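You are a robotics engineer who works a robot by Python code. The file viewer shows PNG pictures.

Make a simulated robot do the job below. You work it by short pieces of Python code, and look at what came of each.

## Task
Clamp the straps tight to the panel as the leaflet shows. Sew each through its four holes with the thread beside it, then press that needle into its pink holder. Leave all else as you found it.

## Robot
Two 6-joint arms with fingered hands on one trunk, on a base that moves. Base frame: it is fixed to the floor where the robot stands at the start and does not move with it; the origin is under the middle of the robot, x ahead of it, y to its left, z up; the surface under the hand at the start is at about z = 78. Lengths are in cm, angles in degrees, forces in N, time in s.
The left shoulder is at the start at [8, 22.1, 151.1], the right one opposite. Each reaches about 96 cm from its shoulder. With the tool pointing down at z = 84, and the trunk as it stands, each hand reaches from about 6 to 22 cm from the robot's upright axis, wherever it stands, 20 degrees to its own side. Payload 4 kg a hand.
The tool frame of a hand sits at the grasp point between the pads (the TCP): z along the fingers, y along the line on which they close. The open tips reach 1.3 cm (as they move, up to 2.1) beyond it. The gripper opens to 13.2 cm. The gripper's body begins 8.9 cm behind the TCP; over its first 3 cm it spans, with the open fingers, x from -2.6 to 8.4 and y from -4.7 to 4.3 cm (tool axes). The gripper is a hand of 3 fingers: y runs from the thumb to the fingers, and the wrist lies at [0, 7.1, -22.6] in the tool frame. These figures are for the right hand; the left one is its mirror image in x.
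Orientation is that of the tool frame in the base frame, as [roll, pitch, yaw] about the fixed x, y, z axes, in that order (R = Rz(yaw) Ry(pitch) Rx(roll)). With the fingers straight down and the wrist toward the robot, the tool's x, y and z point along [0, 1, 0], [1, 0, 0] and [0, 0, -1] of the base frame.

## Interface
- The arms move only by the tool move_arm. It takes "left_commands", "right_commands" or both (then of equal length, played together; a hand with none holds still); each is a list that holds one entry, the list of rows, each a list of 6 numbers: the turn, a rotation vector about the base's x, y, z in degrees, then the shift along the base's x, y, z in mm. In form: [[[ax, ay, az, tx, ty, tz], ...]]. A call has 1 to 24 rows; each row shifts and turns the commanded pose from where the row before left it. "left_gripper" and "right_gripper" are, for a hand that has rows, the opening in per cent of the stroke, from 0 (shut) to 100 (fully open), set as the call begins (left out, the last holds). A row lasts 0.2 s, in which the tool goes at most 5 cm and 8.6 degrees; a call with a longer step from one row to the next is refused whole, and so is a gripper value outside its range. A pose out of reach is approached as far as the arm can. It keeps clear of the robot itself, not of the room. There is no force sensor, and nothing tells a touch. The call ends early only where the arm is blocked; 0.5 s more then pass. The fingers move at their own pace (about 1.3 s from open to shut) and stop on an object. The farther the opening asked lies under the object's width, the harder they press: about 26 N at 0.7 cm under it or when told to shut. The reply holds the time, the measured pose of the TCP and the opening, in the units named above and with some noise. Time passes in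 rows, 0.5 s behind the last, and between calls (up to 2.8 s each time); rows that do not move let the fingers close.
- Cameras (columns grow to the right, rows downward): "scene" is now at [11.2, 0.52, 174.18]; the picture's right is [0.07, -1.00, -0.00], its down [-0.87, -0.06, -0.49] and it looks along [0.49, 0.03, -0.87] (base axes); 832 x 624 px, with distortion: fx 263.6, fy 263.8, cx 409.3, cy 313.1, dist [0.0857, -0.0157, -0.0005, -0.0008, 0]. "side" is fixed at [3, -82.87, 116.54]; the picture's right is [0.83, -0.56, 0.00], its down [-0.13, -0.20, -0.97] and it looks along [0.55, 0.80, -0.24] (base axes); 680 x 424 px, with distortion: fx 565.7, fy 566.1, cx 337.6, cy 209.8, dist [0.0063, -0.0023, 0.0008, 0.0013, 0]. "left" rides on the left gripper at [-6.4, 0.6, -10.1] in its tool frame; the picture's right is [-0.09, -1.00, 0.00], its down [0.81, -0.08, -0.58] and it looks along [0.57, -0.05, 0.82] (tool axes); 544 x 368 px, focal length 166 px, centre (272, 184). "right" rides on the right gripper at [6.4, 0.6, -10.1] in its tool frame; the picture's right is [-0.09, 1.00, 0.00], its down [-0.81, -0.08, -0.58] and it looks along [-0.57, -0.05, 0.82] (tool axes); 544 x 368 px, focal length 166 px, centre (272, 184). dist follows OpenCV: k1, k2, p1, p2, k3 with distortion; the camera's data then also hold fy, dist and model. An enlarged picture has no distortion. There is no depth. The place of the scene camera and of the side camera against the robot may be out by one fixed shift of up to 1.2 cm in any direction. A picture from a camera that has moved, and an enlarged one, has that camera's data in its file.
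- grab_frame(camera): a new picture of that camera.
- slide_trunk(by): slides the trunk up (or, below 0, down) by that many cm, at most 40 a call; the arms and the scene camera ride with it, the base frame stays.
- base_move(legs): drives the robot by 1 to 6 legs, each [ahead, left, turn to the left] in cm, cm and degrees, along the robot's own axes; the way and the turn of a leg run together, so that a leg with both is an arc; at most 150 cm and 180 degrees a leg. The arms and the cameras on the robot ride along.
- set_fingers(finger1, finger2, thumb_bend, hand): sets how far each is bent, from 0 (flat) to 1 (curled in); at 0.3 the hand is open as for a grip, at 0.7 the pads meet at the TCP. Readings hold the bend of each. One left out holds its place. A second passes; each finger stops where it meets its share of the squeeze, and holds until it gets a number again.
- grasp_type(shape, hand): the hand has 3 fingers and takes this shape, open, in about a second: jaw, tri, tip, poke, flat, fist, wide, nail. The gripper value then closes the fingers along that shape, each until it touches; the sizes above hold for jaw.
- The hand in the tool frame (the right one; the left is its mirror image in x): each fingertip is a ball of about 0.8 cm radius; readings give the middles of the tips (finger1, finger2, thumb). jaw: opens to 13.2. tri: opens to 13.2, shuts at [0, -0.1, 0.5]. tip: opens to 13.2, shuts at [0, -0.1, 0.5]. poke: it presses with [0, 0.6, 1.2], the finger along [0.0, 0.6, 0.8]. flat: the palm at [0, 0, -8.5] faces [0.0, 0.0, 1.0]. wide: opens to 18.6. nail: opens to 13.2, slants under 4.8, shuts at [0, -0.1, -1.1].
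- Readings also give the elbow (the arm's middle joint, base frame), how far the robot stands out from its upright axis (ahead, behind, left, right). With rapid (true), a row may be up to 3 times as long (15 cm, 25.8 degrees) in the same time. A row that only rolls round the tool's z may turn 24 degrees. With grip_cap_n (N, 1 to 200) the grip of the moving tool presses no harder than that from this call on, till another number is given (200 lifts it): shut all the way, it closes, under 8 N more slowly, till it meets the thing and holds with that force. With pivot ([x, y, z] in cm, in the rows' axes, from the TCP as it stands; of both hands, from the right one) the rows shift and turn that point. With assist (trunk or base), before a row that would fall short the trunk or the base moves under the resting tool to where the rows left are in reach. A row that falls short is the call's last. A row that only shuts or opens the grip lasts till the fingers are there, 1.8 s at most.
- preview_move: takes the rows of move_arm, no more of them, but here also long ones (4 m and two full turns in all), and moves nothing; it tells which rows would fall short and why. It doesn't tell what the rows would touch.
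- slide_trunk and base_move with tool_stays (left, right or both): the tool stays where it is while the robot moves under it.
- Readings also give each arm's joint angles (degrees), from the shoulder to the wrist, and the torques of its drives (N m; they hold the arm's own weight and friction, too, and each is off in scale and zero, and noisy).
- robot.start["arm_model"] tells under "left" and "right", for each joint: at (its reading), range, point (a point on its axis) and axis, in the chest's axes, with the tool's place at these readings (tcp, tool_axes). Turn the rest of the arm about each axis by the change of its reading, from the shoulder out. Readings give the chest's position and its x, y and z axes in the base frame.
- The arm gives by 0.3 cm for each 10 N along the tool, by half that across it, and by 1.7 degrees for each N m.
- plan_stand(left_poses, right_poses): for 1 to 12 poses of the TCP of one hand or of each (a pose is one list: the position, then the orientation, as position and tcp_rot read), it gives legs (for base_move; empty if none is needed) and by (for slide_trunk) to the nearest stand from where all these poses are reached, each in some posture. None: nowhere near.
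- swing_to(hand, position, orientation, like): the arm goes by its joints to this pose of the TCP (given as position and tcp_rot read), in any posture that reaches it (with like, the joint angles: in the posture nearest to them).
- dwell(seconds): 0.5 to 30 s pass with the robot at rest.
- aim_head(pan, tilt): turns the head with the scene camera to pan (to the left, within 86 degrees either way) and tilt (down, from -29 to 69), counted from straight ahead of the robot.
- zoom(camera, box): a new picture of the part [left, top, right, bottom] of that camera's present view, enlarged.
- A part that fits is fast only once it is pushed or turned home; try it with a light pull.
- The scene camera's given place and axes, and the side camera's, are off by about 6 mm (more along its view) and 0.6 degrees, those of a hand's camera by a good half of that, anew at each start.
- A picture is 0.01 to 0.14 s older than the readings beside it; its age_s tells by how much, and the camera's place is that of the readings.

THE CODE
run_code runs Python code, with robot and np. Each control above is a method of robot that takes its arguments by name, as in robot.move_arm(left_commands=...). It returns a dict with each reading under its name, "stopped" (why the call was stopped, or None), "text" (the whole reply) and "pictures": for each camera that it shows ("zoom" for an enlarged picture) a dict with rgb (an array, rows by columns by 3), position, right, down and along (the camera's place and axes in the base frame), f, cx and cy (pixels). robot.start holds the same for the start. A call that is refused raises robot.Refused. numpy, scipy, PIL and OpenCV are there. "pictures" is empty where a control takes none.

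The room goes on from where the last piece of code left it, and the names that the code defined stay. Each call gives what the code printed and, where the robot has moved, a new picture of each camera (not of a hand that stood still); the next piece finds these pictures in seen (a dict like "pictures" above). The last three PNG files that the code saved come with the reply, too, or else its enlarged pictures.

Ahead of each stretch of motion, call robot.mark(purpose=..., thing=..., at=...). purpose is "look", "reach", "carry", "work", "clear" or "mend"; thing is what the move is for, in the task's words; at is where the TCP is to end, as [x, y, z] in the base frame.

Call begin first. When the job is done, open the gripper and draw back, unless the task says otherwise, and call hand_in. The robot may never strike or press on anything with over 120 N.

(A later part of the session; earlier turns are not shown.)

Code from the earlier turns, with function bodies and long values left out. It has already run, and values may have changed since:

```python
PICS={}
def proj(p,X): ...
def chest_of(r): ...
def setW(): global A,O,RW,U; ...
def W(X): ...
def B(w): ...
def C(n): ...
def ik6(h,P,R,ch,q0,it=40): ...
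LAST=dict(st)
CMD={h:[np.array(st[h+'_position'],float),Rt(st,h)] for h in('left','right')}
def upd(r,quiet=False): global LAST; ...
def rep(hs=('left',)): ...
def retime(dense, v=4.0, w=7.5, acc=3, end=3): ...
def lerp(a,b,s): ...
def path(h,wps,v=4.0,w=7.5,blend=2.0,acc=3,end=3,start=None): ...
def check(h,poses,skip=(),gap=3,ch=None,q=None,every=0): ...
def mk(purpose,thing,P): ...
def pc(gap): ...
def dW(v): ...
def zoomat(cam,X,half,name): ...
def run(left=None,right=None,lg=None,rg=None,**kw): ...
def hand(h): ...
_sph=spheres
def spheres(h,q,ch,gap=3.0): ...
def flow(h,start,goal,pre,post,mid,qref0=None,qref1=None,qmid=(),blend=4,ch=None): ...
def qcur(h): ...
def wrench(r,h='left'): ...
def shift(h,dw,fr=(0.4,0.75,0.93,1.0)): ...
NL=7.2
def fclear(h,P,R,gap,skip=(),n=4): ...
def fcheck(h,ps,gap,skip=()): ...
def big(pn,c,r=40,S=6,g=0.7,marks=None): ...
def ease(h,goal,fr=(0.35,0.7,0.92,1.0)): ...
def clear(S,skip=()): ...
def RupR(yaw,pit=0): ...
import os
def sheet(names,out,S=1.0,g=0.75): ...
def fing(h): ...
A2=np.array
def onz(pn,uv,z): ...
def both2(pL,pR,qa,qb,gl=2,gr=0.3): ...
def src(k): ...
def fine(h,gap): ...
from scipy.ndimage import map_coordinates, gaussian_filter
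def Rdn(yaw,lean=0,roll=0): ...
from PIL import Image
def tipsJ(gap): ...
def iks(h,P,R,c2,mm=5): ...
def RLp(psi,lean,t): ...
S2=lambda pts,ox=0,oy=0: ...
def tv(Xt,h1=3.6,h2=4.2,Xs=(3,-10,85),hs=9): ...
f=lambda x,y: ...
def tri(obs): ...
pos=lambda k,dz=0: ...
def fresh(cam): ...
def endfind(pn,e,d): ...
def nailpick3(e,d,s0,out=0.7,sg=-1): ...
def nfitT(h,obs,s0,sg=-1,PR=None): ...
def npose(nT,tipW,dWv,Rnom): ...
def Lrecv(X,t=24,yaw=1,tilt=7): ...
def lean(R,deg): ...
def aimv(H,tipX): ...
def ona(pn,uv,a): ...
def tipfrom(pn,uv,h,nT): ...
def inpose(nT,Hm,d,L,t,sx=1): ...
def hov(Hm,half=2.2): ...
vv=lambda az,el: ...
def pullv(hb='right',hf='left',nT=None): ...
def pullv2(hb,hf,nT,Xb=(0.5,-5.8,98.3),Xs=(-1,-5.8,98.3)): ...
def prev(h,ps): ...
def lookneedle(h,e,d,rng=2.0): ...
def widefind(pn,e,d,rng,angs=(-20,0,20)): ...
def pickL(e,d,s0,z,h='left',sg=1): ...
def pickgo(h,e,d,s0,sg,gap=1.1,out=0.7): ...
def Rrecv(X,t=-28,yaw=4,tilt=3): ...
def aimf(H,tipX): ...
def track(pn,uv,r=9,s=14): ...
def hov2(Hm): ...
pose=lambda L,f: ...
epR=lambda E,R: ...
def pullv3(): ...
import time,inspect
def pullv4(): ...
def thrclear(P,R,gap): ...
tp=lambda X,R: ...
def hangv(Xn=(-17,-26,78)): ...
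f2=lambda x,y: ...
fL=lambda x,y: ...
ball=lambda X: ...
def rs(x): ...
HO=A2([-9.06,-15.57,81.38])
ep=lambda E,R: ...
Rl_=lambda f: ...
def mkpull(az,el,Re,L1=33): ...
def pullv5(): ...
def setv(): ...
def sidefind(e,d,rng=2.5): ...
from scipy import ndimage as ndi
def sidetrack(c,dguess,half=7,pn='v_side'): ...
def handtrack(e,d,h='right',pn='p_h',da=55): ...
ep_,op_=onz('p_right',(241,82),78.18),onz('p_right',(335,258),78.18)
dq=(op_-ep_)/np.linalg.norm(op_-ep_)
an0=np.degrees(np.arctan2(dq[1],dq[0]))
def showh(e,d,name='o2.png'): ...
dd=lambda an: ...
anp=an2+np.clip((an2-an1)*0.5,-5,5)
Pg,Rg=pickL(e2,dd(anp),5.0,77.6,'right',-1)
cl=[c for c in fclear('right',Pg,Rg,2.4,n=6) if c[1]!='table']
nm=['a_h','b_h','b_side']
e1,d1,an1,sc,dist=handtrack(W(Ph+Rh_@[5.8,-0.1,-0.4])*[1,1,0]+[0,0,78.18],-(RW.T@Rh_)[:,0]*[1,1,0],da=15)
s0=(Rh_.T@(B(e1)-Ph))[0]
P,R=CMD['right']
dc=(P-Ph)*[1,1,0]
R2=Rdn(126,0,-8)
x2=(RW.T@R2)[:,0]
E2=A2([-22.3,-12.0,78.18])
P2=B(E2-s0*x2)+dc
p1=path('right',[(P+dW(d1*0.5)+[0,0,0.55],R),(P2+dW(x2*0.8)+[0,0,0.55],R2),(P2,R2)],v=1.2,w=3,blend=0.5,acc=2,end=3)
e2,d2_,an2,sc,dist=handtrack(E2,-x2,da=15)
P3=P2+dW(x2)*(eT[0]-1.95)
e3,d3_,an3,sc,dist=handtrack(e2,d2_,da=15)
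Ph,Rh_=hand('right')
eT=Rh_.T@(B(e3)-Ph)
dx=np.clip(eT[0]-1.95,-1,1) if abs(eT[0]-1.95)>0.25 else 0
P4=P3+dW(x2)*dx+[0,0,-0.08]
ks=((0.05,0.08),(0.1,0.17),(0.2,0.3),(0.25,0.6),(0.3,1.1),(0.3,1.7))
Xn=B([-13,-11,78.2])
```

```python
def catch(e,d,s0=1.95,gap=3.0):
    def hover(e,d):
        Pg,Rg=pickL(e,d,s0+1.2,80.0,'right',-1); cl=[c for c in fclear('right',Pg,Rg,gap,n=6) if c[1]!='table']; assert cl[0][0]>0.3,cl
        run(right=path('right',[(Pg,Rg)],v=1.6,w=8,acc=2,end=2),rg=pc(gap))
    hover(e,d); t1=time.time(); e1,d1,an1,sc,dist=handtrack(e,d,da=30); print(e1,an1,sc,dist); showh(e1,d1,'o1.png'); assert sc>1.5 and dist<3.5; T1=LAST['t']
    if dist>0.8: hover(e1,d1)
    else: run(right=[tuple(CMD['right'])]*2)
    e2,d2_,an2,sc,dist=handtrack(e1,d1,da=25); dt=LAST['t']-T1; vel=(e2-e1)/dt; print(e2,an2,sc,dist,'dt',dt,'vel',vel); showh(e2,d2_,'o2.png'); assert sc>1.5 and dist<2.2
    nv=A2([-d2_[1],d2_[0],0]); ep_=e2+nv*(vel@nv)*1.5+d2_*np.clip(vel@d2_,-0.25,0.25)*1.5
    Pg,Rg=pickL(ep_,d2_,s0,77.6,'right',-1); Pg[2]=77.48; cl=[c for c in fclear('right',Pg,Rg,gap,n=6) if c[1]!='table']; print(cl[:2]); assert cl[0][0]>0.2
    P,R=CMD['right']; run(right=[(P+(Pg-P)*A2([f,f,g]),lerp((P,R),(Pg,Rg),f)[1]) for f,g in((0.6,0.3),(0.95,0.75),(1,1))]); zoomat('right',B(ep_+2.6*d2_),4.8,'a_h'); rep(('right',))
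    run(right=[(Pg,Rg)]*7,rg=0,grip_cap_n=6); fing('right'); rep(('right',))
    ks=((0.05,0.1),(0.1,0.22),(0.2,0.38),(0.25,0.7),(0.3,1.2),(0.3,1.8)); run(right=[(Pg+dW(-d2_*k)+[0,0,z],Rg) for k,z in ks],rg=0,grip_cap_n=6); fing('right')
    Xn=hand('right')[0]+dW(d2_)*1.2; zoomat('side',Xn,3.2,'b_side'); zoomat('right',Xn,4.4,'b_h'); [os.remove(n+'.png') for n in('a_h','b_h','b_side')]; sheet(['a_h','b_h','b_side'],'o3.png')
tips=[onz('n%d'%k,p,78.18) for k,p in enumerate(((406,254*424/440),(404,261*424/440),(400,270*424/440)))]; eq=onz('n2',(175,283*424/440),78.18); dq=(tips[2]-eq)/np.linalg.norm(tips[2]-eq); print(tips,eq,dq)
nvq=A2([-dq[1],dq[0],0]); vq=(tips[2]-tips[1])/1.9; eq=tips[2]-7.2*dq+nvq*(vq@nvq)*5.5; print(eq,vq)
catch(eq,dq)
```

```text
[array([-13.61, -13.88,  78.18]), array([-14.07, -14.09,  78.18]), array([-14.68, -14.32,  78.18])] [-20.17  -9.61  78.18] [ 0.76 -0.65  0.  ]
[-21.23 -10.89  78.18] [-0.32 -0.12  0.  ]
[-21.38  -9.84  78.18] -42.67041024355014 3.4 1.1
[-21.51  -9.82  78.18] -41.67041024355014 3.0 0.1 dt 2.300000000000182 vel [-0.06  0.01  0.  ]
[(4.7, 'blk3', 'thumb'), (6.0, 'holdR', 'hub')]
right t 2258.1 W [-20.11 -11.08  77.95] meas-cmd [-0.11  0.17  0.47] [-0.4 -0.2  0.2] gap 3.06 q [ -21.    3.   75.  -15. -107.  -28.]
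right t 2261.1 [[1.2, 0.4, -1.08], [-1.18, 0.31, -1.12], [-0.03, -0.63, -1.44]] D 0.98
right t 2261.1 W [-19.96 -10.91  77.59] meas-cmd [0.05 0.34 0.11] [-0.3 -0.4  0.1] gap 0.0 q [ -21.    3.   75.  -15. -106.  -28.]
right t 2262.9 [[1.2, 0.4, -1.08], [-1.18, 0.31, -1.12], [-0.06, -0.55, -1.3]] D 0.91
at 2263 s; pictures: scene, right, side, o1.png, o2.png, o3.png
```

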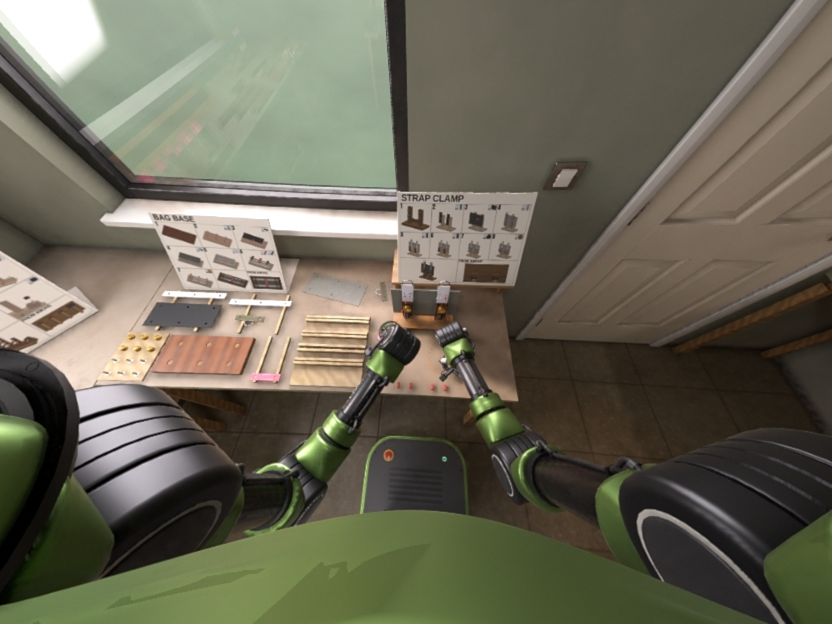

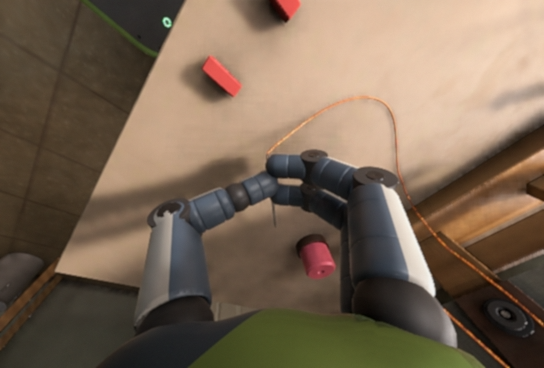

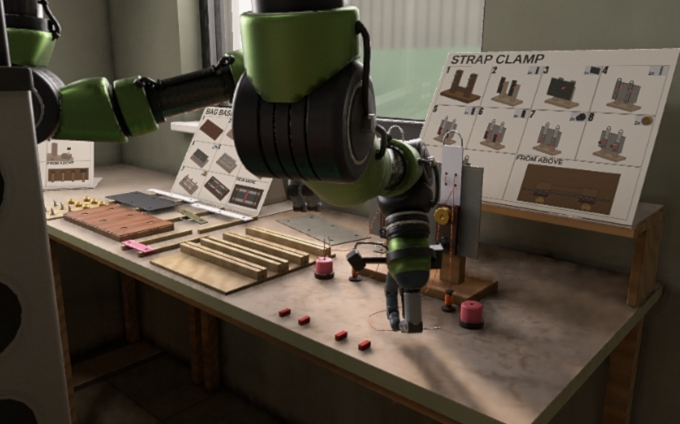

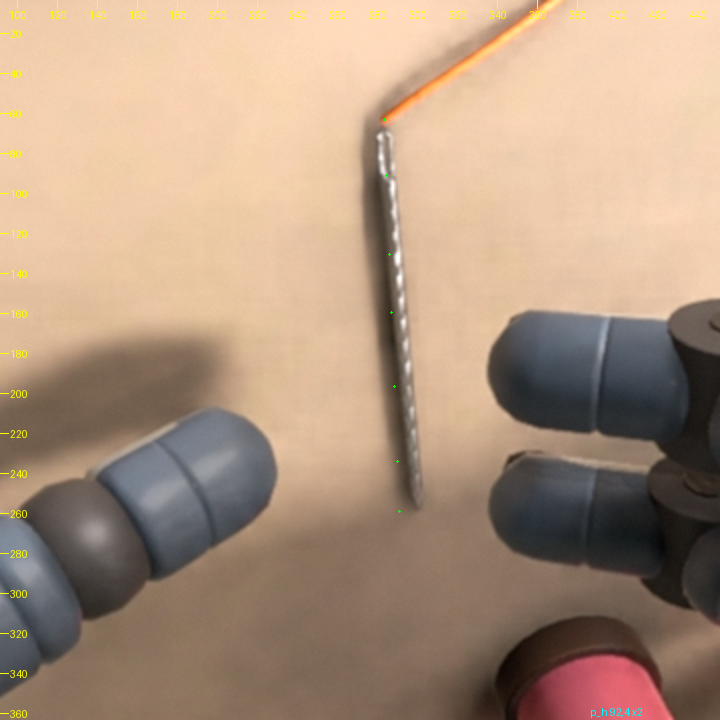

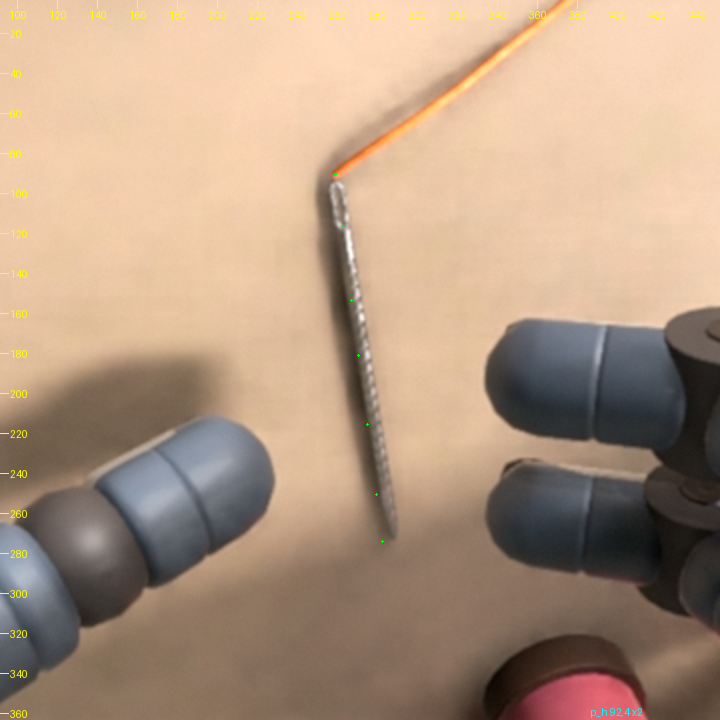

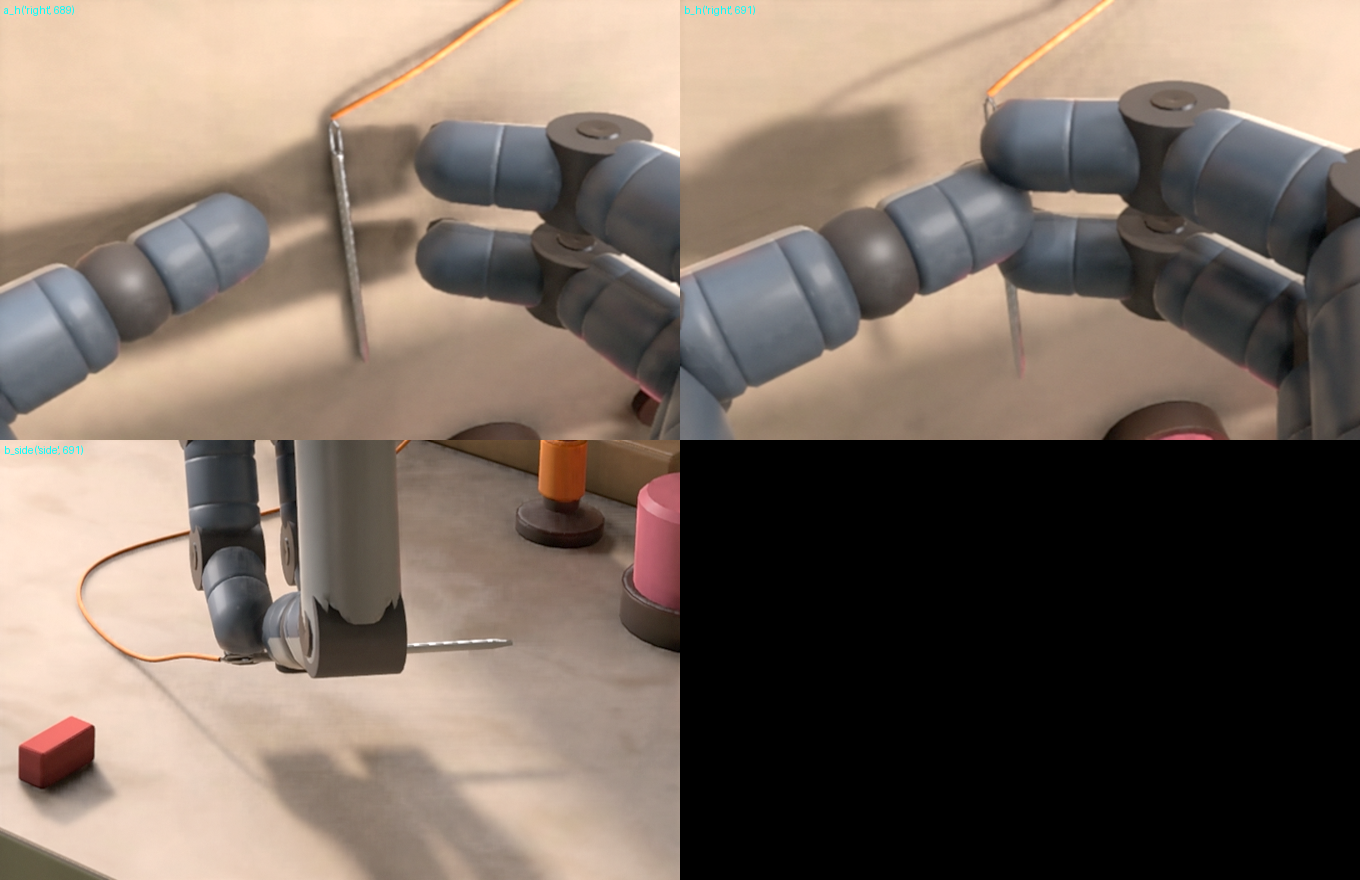

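```python
nR=nfitT('right',[('b_h','tip',(273.6,315.3)),('b_h','on',(265.6,242.5)),('b_h','eye',(248,81)),('b_side','tip',(512,195.6)),('b_side','eye',(222,211))],1.6)
ch=chest_of(LAST); dv=A2([0,0,-1.]); dcR=dW([-0.1,-0.25,0.1])
for yw in(14,20):
    Ph1,Rh1=npose(nR,HO+[0,0,1.1],dv,RupR(yw)); Pe,Re=npose(nR,HO+[0,0,-2.5],dv,RupR(yw))
    q1_,_e=ik6('right',Ph1,Rh1,ch,A2([15,3,45,103,-78,-45.])); q2_,_e2=ik6('right',Pe,Re,ch,q1_); print(yw,W(Ph1).round(2),q1_.round(),q2_.round(),_e2,fclear('right',Pe,Re,-0.5,n=4),clear(spheres('right',q2_,ch,0))[:4])
yw=17; Ph1,Rh1=npose(nR,HO+[0,0,1.1],dv,RupR(yw))
dR=flow('right',tuple(CMD['right']),(Ph1+dcR,Rh1),dW([0.3,-0.3,1.5]),dW([-0.5,-0.2,1.5]),[B([-17,-13,88.5]),B([-12,-15.2,91])],qref1=[15,3,45,103,-78,-45],blend=3)
pR=retime(dR,1.8,7.0); check('right',pR,gap=0,every=3); fcheck('right',pR,-0.5); tips=[W(p-dcR+r@(nR['eT']+NL*nR['dT'])).round(1).tolist() for p,r in pR]; print(len(pR),tips)
both2([tuple(CMD['left'])]*len(pR),pR,qcur('left'),qcur('right'),1.3,0); print(prev('right',pR+[npose(nR,HO+[0,0,-2.7],dv,RupR(yw))]))
```

```text
fit s0 1.72 eT [ 1.72 -0.27 -0.38] tipT [-5.48 -0.31 -0.4 ] off [-0.04  0.08 -0.04] res [ 0.4 -1.6 -0.2 -0.1 -0.1 -0.2  0.3 -0.1  0.   0.5  0.1  0.3 -0.3  0.1 -0.5 -0.1  0.4]
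14 [ -8.62 -15.75  87.96] [ 14.  -5.  58. 103. -73. -39.] [ 14.   2.  42. 106. -75. -49.] 0.00027865718147260043 [(0.3, 'table', 'wrist'), (0.9, 'holdR', 'hub'), (4.7, 'spoolR', 'thumb'), (6.4, 'standbase', 'fing')] [(0.3, 'table', 'wrist'), (0.8, 'holdR', 'tip'), (3.7, 'spoolR', 'tip'), (5.6, 'standbase', 'tip')]
20 [ -8.61 -15.7   87.96] [ 18.  -2.  55.  97. -80. -38.] [ 18.   5.  37.  99. -82. -49.] 0.0006880439157277569 [(0.3, 'table', 'wrist'), (0.9, 'holdR', 'fing'), (4.8, 'spoolR', 'thumb'), (6.3, 'standbase', 'fing')] [(0.3, 'table', 'wrist'), (0.8, 'holdR', 'tip'), (3.8, 'spoolR', 'tip'), (5.5, 'standbase', 'tip')]
   0 [-20.1 -11.2  79.8] [ -21.    2.   80.  -15. -110.  -30.] [(0.4, 'table', 'tip'), (4.0, 'blk3', 'tip')]
   3 [-19.3 -11.7  82.7] [ -11.    2.   84.   -5. -113.  -37.] [(3.2, 'table', 'tip'), (5.8, 'holdR', 'tip')]
   6 [-18.3 -12.3  85.2] [   1.    2.   85.   11. -115.  -40.] [(5.7, 'table', 'tip'), (6.0, 'holdR', 'tip')]
   9 [-17.1 -12.9  87.5] [  11.    2.   82.   28. -115.  -39.] [(6.4, 'holdR', 'tip'), (7.9, 'table', 'tip')]
   12 [-15.4 -13.7  89.2] [  19.    0.   78.   44. -111.  -36.] [(6.8, 'holdR', 'tip'), (9.1, 'spoolR', 'tip')]
   15 [-13.4 -14.6  90.3] [  23.   -2.   74.   60. -104.  -33.] [(7.2, 'holdR', 'tip'), (9.1, 'spoolR', 'tip')]
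   18 [-11.2 -15.5  90.7] [ 24.  -5.  70.  77. -93. -31.] [(7.4, 'holdR', 'tip'), (8.3, 'table', 'box')]
   21 [ -9.3 -16.2  89.6] [ 18.  -7.  63.  98. -78. -34.] [(5.7, 'table', 'wrist'), (6.1, 'holdR', 'tip')]
right 24 rows; ikerr 0.0 joint margin (np.float64(-0.3), 7, array([   5.,    2.,   84.,   17., -115.,  -40.])) max step 8 end q [ 17.  -4.  57. 100. -77. -38.] 
   clear [(0.4, 'table', 'tip', 0), (4.0, 'blk3', 'tip', 0), (4.6, 'holdR', 'tip', 23), (6.3, 'blk2', 'tip', 0)]
  fine right [(2.0, 'table', 'thumb', 0), (4.1, 'blk3', 'fing', 0), (4.4, 'holdR', 'hub', 23), (6.3, 'blk2', 'hub', 0), (7.0, 'spoolR', 'fing', 23)]
24 [[-16.2, -14.8, 80.1], [-15.9, -15.1, 81.1], [-15.8, -15.4, 81.4], [-15.7, -15.7, 81.8], [-15.6, -15.9, 82.1], [-15.6, -16.1, 82.5], [-15.5, -16.3, 82.8], [-15.5, -16.4, 83.2], [-15.4, -16.5, 83.6], [-15.3, -16.5, 83.9], [-15.1, -16.6, 84.2], [-14.8, -16.6, 84.5], [-14.4, -16.6, 84.7], [-14.0, -16.6, 84.9], [-13.6, -16.6, 85.0], [-13.1, -16.6, 85.1], [-12.5, -16.5, 85.2], [-12.0, -16.4, 85.3], [-11.4, -16.4, 85.2], [-10.7, -16.3, 85.0], [-10.1, -16.1, 84.6], [-9.6, -15.8, 84.0], [-9.2, -15.6, 83.0], [-9.1, -15.6, 82.5]]
arms (np.float64(6.9), 'box', 'wrist') [6.9, 7.1, 9.8, 12.1, 13.1, 14.1, 15.2, 16.3, 17.2, 17.3, 17.6, 18.0, 18.5, 19.1, 19.3, 19.4, 19.4, 19.1, 18.9, 18.8, 18.7, 18.5, 18.7, 18.8] 
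 hands [6.0, 6.4, 9.2, 12.1, 13.3, 14.5, 15.8, 16.9, 17.3, 17.8, 18.1, 18.5, 18.9, 19.5, 19.2, 18.8, 18.5, 18.2, 18.0, 17.8, 17.8, 17.7, 18.0, 18.2]
(True, 'every row is in reach\nright fingertips at the last pose, as now bent (base frame): [[65.2, -27.5, 85.2], [65.2, -27.5, 82.8], [64.6, -26.8, 84.0]]')
at 2263 s; pictures: scene, side
```

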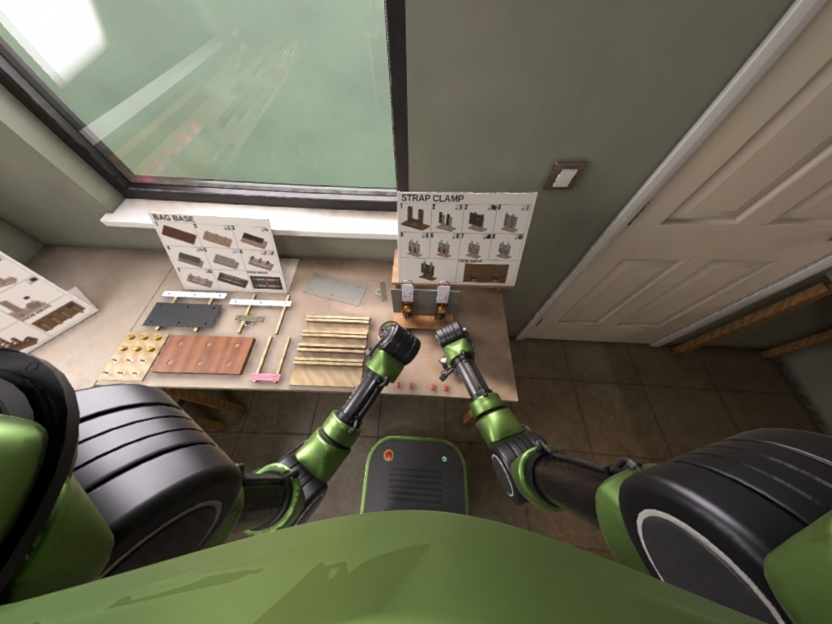

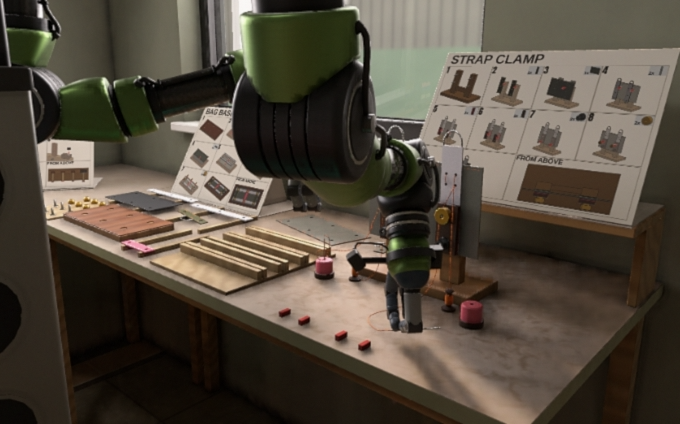

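```python
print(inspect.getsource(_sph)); X,r_,t_=fine('right',0); print([(x.round(1).tolist(),float(rr),tt) for x,rr,tt in zip(X,r_,t_) if tt in('box','wrist')])
ks=[k for k in range(637,697) if 'HL' in src(k) and 'run(' in src(k)]; print(ks)
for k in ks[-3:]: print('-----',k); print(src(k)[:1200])
for yw in(-20,-10,0,10,20,30,36):
    Pe,Re=npose(nR,HO+[0,0,-2.5],dv,RupR(yw)); q2_,_e2=ik6('right',Pe,Re,ch,A2([15,3,45,103,-78,-45.])); print(yw,q2_.round(),round(_e2,2),W(Pe+Re@[0,7.1,-22.6]).round(1),fclear('right',Pe,Re,-0.5,n=3))
```

```text
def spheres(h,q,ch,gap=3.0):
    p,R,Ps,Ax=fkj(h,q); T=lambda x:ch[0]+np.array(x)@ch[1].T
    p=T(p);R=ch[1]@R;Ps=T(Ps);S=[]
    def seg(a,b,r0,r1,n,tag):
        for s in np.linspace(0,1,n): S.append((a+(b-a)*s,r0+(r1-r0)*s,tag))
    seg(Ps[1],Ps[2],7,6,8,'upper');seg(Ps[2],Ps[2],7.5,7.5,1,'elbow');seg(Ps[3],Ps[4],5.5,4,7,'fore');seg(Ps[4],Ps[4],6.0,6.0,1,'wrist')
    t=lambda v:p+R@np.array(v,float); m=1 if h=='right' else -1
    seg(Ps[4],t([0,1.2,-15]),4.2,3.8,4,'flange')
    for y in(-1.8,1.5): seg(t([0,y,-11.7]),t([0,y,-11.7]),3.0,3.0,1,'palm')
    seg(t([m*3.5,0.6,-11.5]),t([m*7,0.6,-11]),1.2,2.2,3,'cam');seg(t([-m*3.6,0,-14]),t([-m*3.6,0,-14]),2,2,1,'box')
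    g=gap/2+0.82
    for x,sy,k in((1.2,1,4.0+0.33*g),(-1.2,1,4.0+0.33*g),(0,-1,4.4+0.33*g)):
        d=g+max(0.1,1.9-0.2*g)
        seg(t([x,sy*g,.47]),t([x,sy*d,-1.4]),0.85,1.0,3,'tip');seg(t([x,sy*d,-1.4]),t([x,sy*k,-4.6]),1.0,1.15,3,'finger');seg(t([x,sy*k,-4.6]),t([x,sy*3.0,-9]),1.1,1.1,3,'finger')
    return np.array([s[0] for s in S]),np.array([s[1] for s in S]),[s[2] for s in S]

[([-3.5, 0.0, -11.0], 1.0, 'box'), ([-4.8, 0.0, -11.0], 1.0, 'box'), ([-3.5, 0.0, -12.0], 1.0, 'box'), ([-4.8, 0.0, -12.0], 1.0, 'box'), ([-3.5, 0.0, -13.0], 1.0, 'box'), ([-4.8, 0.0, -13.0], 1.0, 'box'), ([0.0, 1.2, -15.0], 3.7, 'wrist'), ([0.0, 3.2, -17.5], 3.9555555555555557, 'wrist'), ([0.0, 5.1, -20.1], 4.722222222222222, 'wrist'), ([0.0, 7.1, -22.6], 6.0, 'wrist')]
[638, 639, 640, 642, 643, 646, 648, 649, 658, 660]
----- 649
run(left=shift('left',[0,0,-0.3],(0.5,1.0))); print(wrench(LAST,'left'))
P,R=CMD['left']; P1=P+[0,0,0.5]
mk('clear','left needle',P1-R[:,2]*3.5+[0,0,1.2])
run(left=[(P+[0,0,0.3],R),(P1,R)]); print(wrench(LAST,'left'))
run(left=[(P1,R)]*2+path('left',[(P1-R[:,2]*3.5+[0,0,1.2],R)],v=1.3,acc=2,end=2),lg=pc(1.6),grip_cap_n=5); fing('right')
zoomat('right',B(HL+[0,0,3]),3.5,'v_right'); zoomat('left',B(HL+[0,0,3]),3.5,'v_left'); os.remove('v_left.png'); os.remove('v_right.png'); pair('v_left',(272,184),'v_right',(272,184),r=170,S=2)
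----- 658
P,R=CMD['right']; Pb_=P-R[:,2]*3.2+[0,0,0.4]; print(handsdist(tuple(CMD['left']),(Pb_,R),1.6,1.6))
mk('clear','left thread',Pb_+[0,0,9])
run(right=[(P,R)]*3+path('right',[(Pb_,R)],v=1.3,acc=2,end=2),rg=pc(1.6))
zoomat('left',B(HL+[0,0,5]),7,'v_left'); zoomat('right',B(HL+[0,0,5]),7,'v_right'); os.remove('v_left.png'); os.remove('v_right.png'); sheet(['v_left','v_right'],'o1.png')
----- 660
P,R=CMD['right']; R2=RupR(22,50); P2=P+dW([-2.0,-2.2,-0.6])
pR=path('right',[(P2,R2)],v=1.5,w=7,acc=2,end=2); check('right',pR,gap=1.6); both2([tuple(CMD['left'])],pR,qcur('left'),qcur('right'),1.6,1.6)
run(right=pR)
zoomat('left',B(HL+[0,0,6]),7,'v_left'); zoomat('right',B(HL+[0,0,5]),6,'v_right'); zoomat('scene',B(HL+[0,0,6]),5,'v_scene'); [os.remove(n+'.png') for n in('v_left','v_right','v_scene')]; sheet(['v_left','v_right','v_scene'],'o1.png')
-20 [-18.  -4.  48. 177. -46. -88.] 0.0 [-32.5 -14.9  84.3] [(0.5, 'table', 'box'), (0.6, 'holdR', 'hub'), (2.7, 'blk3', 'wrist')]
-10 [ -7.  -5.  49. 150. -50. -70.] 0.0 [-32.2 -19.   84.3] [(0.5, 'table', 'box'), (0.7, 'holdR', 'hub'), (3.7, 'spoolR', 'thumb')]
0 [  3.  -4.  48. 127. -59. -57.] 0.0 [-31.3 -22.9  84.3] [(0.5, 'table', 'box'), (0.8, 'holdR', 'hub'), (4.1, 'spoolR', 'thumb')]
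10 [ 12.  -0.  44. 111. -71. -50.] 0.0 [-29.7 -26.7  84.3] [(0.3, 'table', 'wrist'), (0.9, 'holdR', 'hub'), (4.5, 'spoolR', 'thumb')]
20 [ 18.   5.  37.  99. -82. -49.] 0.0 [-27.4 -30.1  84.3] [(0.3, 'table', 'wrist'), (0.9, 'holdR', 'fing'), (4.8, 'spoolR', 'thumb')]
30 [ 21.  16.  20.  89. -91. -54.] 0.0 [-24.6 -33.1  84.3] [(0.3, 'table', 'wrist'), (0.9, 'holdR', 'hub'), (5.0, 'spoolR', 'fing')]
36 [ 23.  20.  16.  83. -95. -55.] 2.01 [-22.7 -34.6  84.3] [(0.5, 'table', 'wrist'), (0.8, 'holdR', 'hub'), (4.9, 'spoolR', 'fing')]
at 2263 s; pictures: none, as the robot has not moved
```

```python
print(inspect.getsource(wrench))
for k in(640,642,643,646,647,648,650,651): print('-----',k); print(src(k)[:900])
yw=-2; pit=1.2; Rn0=RupR(yw,pit); dv1=(RW.T@Rn0)@nR['dT']; print('needle dir',dv1)
Ph1,Rh1=npose(nR,HO+[0,0,1.1],dv1,Rn0); Pe,Re=npose(nR,HO+[0,0,-2.5],dv1,Rn0); print(fclear('right',Pe,Re,-0.5,n=4))
dR=flow('right',tuple(CMD['right']),(Ph1+dcR,Rh1),dW([0.3,-0.3,1.0]),dW([-0.5,-0.2,1.5]),[B([-18,-12.5,87]),B([-12.5,-15,91])],qref1=[2,-10,62,125,-55,-45],qmid=[A2([0,-5,88,35,-98,-35.])],blend=3)
pR=retime(dR,1.8,7.0); check('right',pR,gap=0,every=3); fcheck('right',pR,-0.5); tips=[W(p-dcR+r@(nR['eT']+NL*nR['dT'])).round(1).tolist() for p,r in pR]; print(len(pR),tips)
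both2([tuple(CMD['left'])]*len(pR),pR,qcur('left'),qcur('right'),1.3,0); print(prev('right',pR+[(Pe-[0,0,0.3],Re)]))
```

```text
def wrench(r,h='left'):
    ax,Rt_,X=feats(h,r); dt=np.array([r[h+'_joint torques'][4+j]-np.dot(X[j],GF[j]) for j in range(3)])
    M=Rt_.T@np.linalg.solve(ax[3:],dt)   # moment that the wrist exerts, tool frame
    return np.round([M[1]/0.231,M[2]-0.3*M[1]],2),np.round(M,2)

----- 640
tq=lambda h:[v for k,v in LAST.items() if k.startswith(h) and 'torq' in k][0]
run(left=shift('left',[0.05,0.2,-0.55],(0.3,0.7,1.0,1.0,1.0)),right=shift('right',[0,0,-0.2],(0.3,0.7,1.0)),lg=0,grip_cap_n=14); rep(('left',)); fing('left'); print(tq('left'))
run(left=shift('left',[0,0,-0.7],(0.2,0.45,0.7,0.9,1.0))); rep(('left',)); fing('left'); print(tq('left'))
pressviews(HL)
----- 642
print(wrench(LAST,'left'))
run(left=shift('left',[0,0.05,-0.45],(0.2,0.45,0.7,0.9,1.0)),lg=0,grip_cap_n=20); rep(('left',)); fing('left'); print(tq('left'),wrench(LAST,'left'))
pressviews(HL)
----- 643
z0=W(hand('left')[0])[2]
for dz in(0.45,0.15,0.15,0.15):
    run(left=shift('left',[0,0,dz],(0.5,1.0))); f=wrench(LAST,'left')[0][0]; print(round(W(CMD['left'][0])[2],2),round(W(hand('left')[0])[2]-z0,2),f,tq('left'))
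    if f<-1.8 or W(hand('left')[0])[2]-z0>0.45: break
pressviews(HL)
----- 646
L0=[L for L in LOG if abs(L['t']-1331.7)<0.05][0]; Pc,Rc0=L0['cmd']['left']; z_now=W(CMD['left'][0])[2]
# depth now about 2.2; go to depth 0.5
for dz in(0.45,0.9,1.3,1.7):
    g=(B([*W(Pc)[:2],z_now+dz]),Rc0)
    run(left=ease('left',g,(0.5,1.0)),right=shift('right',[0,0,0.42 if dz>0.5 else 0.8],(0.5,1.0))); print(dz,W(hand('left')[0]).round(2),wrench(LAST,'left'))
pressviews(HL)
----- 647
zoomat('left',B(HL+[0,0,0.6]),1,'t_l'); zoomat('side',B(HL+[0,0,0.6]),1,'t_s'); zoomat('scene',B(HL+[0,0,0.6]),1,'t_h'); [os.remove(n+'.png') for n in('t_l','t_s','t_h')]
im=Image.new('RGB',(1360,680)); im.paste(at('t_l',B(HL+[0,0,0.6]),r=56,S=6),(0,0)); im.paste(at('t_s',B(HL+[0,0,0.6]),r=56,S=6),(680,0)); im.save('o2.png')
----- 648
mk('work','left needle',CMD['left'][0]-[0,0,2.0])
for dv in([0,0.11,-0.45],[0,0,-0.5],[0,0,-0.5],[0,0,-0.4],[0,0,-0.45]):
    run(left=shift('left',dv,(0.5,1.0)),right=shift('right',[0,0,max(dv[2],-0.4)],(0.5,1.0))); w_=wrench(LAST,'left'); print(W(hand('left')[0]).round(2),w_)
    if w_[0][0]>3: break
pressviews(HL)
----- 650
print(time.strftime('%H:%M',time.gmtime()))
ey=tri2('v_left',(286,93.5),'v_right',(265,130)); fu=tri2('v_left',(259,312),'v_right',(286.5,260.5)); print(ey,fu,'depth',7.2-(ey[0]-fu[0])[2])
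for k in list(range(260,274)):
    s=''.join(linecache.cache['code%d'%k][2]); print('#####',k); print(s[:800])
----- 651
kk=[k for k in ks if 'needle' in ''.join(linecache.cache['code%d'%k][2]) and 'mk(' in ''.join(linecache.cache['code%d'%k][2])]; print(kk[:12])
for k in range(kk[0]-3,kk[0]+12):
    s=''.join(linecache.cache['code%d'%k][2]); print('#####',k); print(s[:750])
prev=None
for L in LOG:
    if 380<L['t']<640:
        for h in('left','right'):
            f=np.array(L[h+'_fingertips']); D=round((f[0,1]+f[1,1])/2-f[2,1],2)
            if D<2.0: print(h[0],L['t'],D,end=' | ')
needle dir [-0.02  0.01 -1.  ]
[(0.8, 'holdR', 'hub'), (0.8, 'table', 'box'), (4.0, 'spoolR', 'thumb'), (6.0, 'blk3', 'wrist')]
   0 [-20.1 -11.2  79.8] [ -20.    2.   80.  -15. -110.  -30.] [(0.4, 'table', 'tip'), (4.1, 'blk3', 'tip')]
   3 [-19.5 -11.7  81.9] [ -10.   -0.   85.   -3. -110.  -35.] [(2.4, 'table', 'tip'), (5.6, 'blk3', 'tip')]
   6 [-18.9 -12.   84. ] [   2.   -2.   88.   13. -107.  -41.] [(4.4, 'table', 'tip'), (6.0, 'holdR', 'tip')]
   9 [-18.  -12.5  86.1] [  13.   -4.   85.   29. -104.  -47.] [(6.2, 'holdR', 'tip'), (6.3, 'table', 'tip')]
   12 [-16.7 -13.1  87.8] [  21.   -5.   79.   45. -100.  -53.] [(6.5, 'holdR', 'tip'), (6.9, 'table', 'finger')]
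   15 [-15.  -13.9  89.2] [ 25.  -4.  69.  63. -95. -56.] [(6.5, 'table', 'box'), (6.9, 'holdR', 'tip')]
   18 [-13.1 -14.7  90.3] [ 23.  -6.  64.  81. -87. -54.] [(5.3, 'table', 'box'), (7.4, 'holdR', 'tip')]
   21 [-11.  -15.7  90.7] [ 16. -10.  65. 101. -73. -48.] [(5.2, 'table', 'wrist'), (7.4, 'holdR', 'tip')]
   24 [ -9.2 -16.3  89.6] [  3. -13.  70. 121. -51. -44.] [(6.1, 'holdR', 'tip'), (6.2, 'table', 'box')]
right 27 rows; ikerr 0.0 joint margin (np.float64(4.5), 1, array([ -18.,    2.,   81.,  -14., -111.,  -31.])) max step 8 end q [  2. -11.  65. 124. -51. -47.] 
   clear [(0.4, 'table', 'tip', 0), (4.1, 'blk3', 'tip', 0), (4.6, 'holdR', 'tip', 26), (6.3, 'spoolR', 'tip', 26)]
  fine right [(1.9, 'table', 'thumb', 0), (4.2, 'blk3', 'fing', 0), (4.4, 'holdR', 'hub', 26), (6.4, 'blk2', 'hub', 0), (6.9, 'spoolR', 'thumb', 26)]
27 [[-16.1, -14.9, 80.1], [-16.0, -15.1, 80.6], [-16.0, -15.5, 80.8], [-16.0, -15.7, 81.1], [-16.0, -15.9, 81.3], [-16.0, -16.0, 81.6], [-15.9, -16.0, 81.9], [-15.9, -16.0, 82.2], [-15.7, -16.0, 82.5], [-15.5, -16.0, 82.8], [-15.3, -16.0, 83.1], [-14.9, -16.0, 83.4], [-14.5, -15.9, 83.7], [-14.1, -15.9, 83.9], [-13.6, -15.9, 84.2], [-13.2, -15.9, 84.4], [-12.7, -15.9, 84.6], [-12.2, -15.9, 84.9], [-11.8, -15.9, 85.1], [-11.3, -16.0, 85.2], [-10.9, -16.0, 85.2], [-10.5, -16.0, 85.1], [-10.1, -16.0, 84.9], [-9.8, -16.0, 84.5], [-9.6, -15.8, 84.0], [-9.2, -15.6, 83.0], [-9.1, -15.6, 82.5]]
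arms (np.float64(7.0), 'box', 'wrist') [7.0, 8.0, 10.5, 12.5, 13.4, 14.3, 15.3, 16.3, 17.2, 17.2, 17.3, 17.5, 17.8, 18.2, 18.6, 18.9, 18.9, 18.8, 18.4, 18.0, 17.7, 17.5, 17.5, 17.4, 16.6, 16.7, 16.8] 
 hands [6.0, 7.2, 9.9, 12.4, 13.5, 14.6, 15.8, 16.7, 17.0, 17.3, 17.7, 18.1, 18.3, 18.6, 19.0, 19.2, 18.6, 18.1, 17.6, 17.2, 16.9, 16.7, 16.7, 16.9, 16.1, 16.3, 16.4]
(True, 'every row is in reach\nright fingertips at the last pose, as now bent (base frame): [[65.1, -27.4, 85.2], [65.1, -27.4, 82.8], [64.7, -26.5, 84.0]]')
at 2263 s; pictures: scene, side
```

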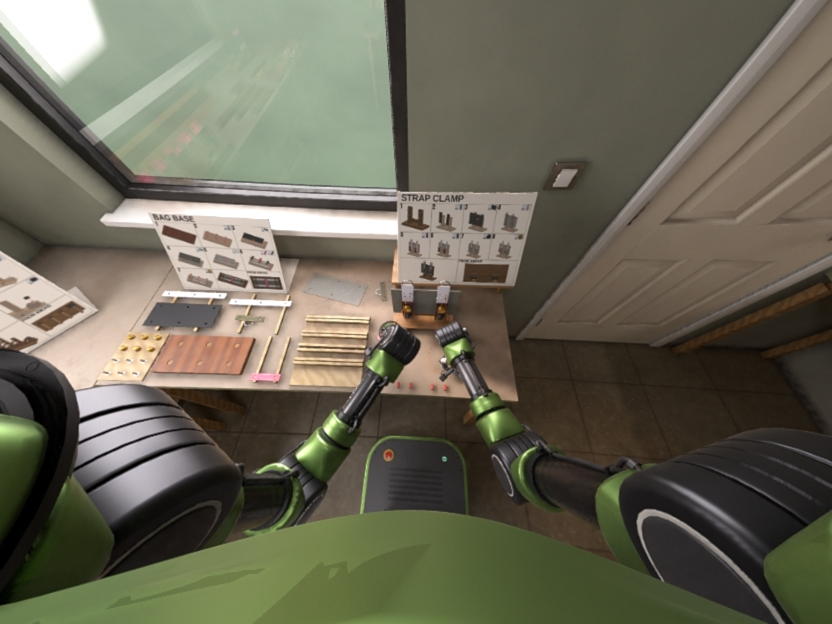

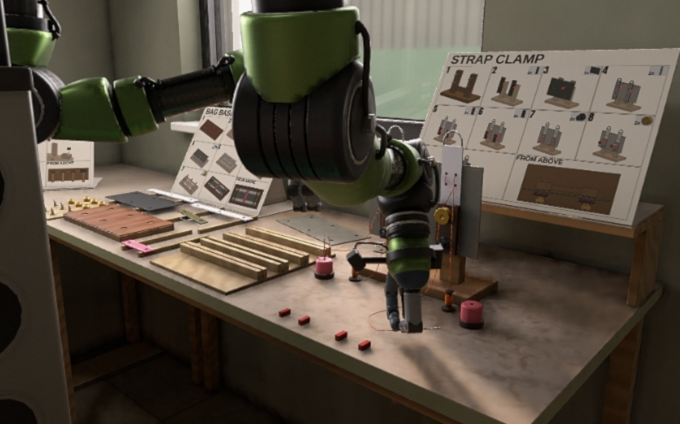

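```python
mk('carry','right needle',Ph1); run(right=pR); rep(('right',)); fing('right')
def holdv(S=5):
    P,R=hand('right'); tipX=P+R@(nR['eT']+NL*nR['dT']); Xc=B(HO+[0,0,0.6]); print('tip',W(tipX).round(2))
    zoomat('right',Xc,1.8,'v_right'); zoomat('left',Xc,2.5,'v_left'); zoomat('side',Xc,2.5,'v_side'); zoomat('side',B([-19,-17,85]),13,'v_scene')
    nm=['v_right','v_left','v_side','v_scene']; [os.remove(n+'.png') for n in nm]; sheet(nm,'o1.png',g=0.6)
    im=Image.new('RGB',(1360,680))
    for k,n in enumerate(('v_right','v_side')):
        c=proj(C(n),B(HO)); im.paste(big(n,c-[0,15],r=68,S=5,g=0.7,marks=[np.array([B(HO),tipX])]),(680*k,0))
    for n in nm[:3]: print(n,'hole px',proj(C(n),B(HO)).round(1),'tip px',proj(C(n),tipX).round(1))
    im.save('o2.png')
holdv()
```

```text
right t 2269.8 W [ -8.51 -15.73  87.88] meas-cmd [ 0.14  0.41 -0.17] [-0.3  0.6 -0.4] gap 0.0 q [  0. -12.  66. 126. -49. -48.]
right t 2269.8 [[1.2, 0.31, -1.1], [-1.18, 0.31, -1.12], [-0.06, -0.55, -1.3]] D 0.86
tip [ -9.15 -15.45  82.37]
v_right hole px [274.3 208.1] tip px [262.8 173.2]
v_left hole px [273.7 170.1] tip px [270.8 190.6]
v_side hole px [338.8 233.4] tip px [335.3 197.2]
at 2270 s; pictures: scene, right, side, o1.png, o2.png
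```

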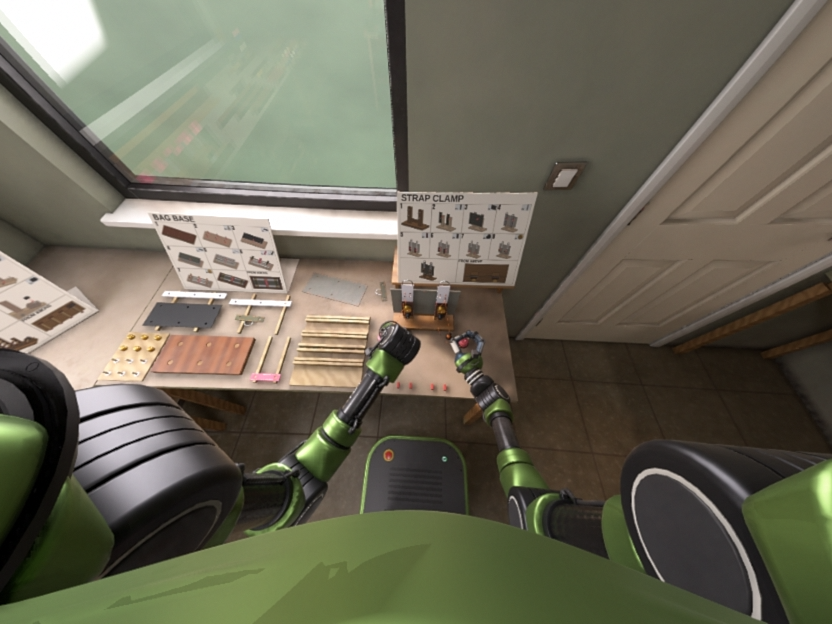

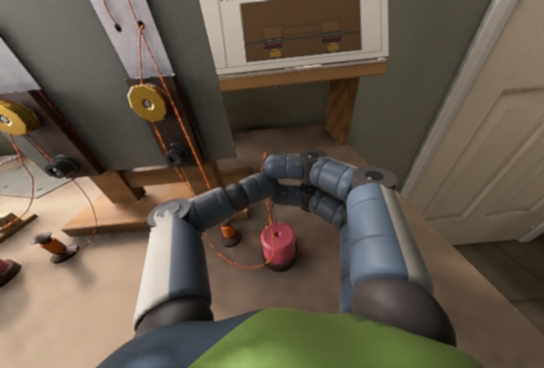

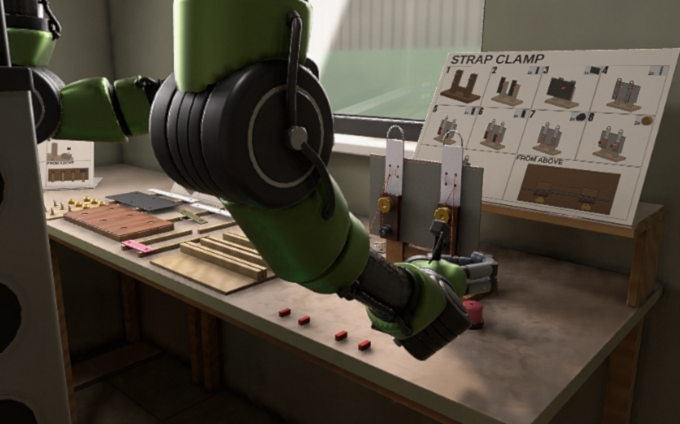

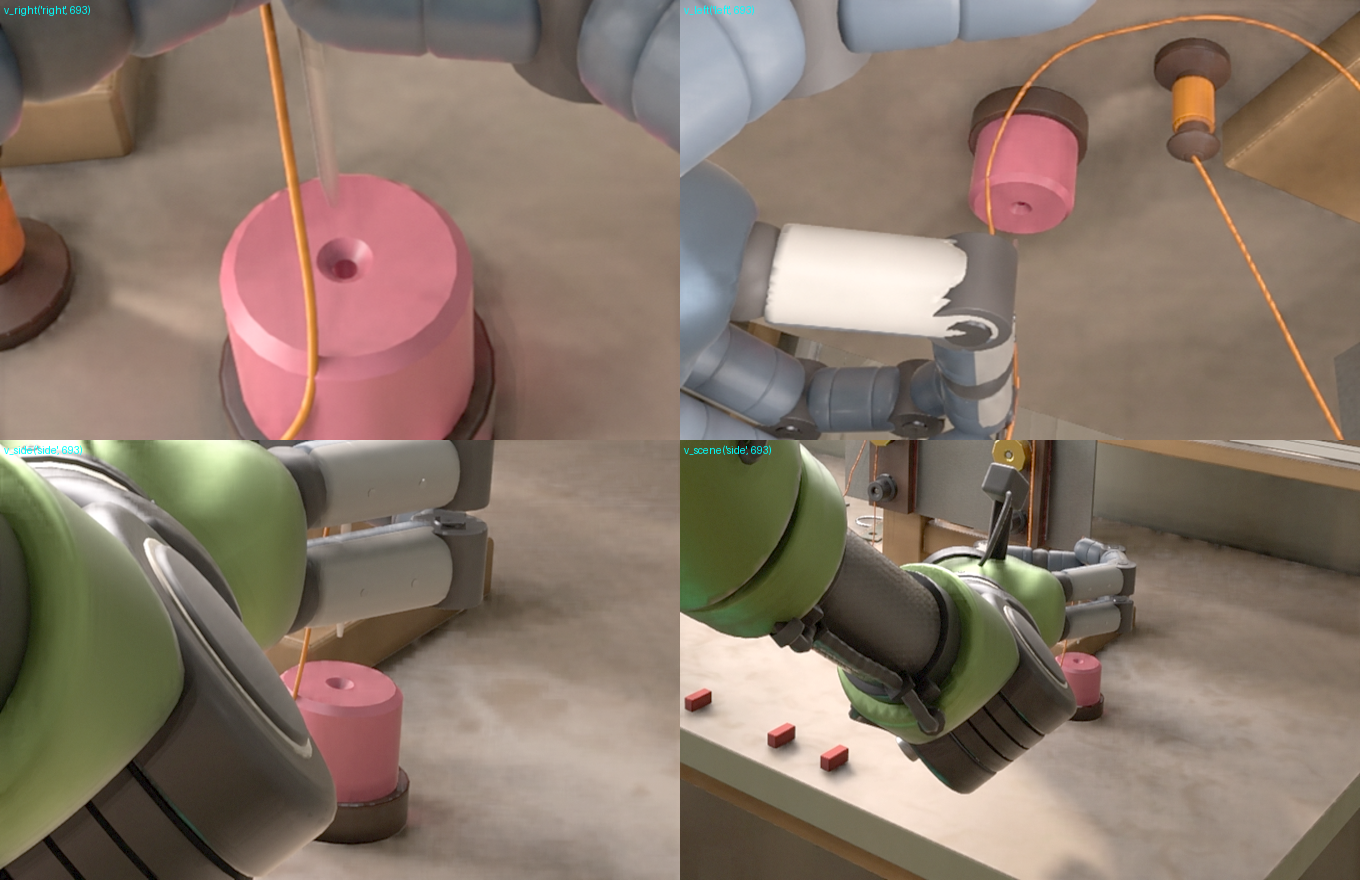

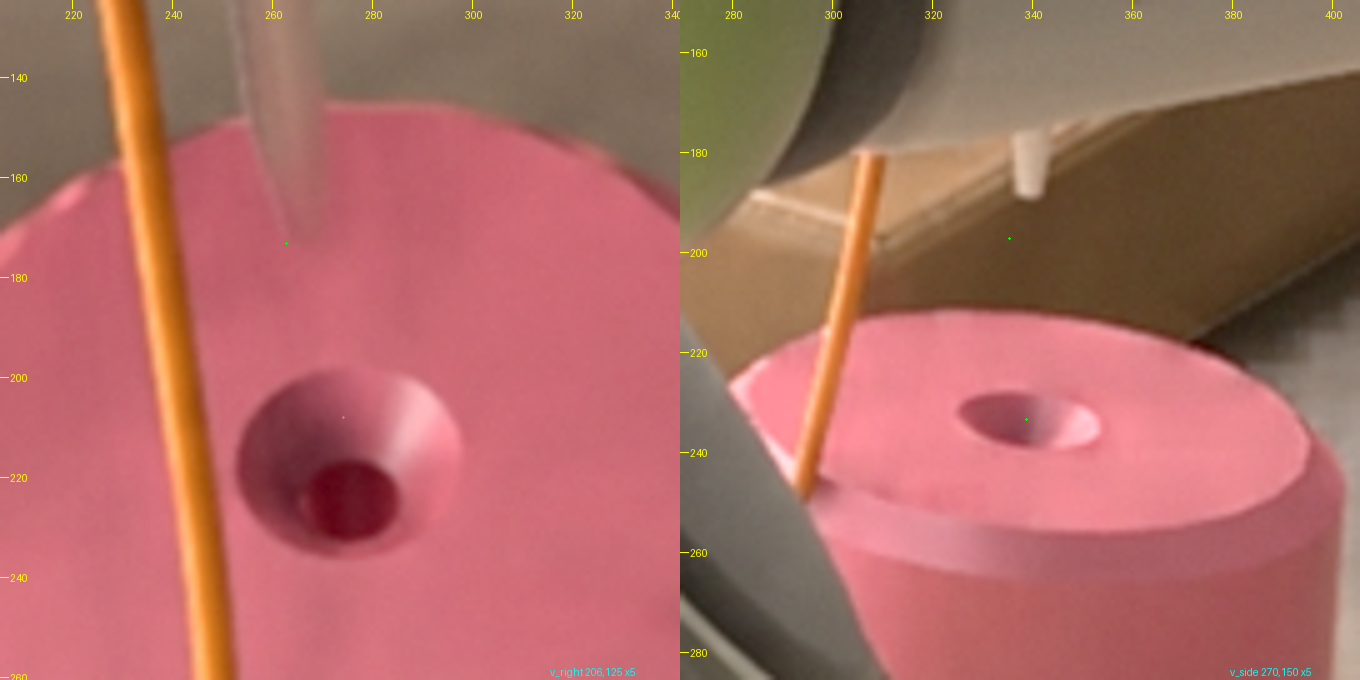

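```python
oR=A2([275.3,217])-proj(C('v_right'),B(HO)); oS=A2([339.3,233.7])-proj(C('v_side'),B(HO))
tW=tri([('v_right',A2([265.5,173])-oR),('v_side',A2([339.3,189.5])-oS)]); tW=np.ravel(tW)[:3]; print('tip',tW,'rel',tW-HO)
def wr():
    Rr=hand('right')[1]; return np.array(LAST['right_joint torques']).round(2)
mv=HO+[0,0,-0.45]-tW; P,R=CMD['right']; Ph0=hand('right')[0]; print(mv,wr()); assert np.abs(mv[:2]).max()<0.5
pR=[(P+dW(mv*[a_,a_,b_]),R) for a_,b_ in((0.6,0.15),(1,0.4),(1,0.68),(1,0.9),(1,1))]
mk('work','right needle',pR[-1][0]); run(right=pR); rep(('right',)); fing('right'); print('moved',RW.T@(hand('right')[0]-Ph0),wr()); holdv()
```

```text
tip [ -9.14 -15.51  82.59] rel [-0.08  0.06  1.21]
[ 0.08 -0.06 -1.66] [ 0.12  5.19  0.63  6.15  0.4  -0.99 -0.26]
right t 2271.3 W [ -8.48 -15.78  86.29] meas-cmd [ 0.1   0.42 -0.1 ] [-0.3  0.6 -0.4] gap 0.0 q [  1.  -9.  60. 128. -51. -51.]
right t 2271.3 [[1.2, 0.31, -1.1], [-1.18, 0.31, -1.12], [-0.06, -0.55, -1.3]] D 0.86
moved [ 0.07 -0.06 -1.64] [ 0.07  5.6   0.49  5.69  0.47 -0.86 -0.28]
tip [ -9.08 -15.51  80.73]
v_right hole px [274.9 211.5] tip px [273.9 241.5]
v_left hole px [273.4 170.2] tip px [275.3 154.7]
v_side hole px [338.8 233.4] tip px [334.6 256.6]
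at 2271 s; pictures: scene, right, side, o1.png, o2.png
```

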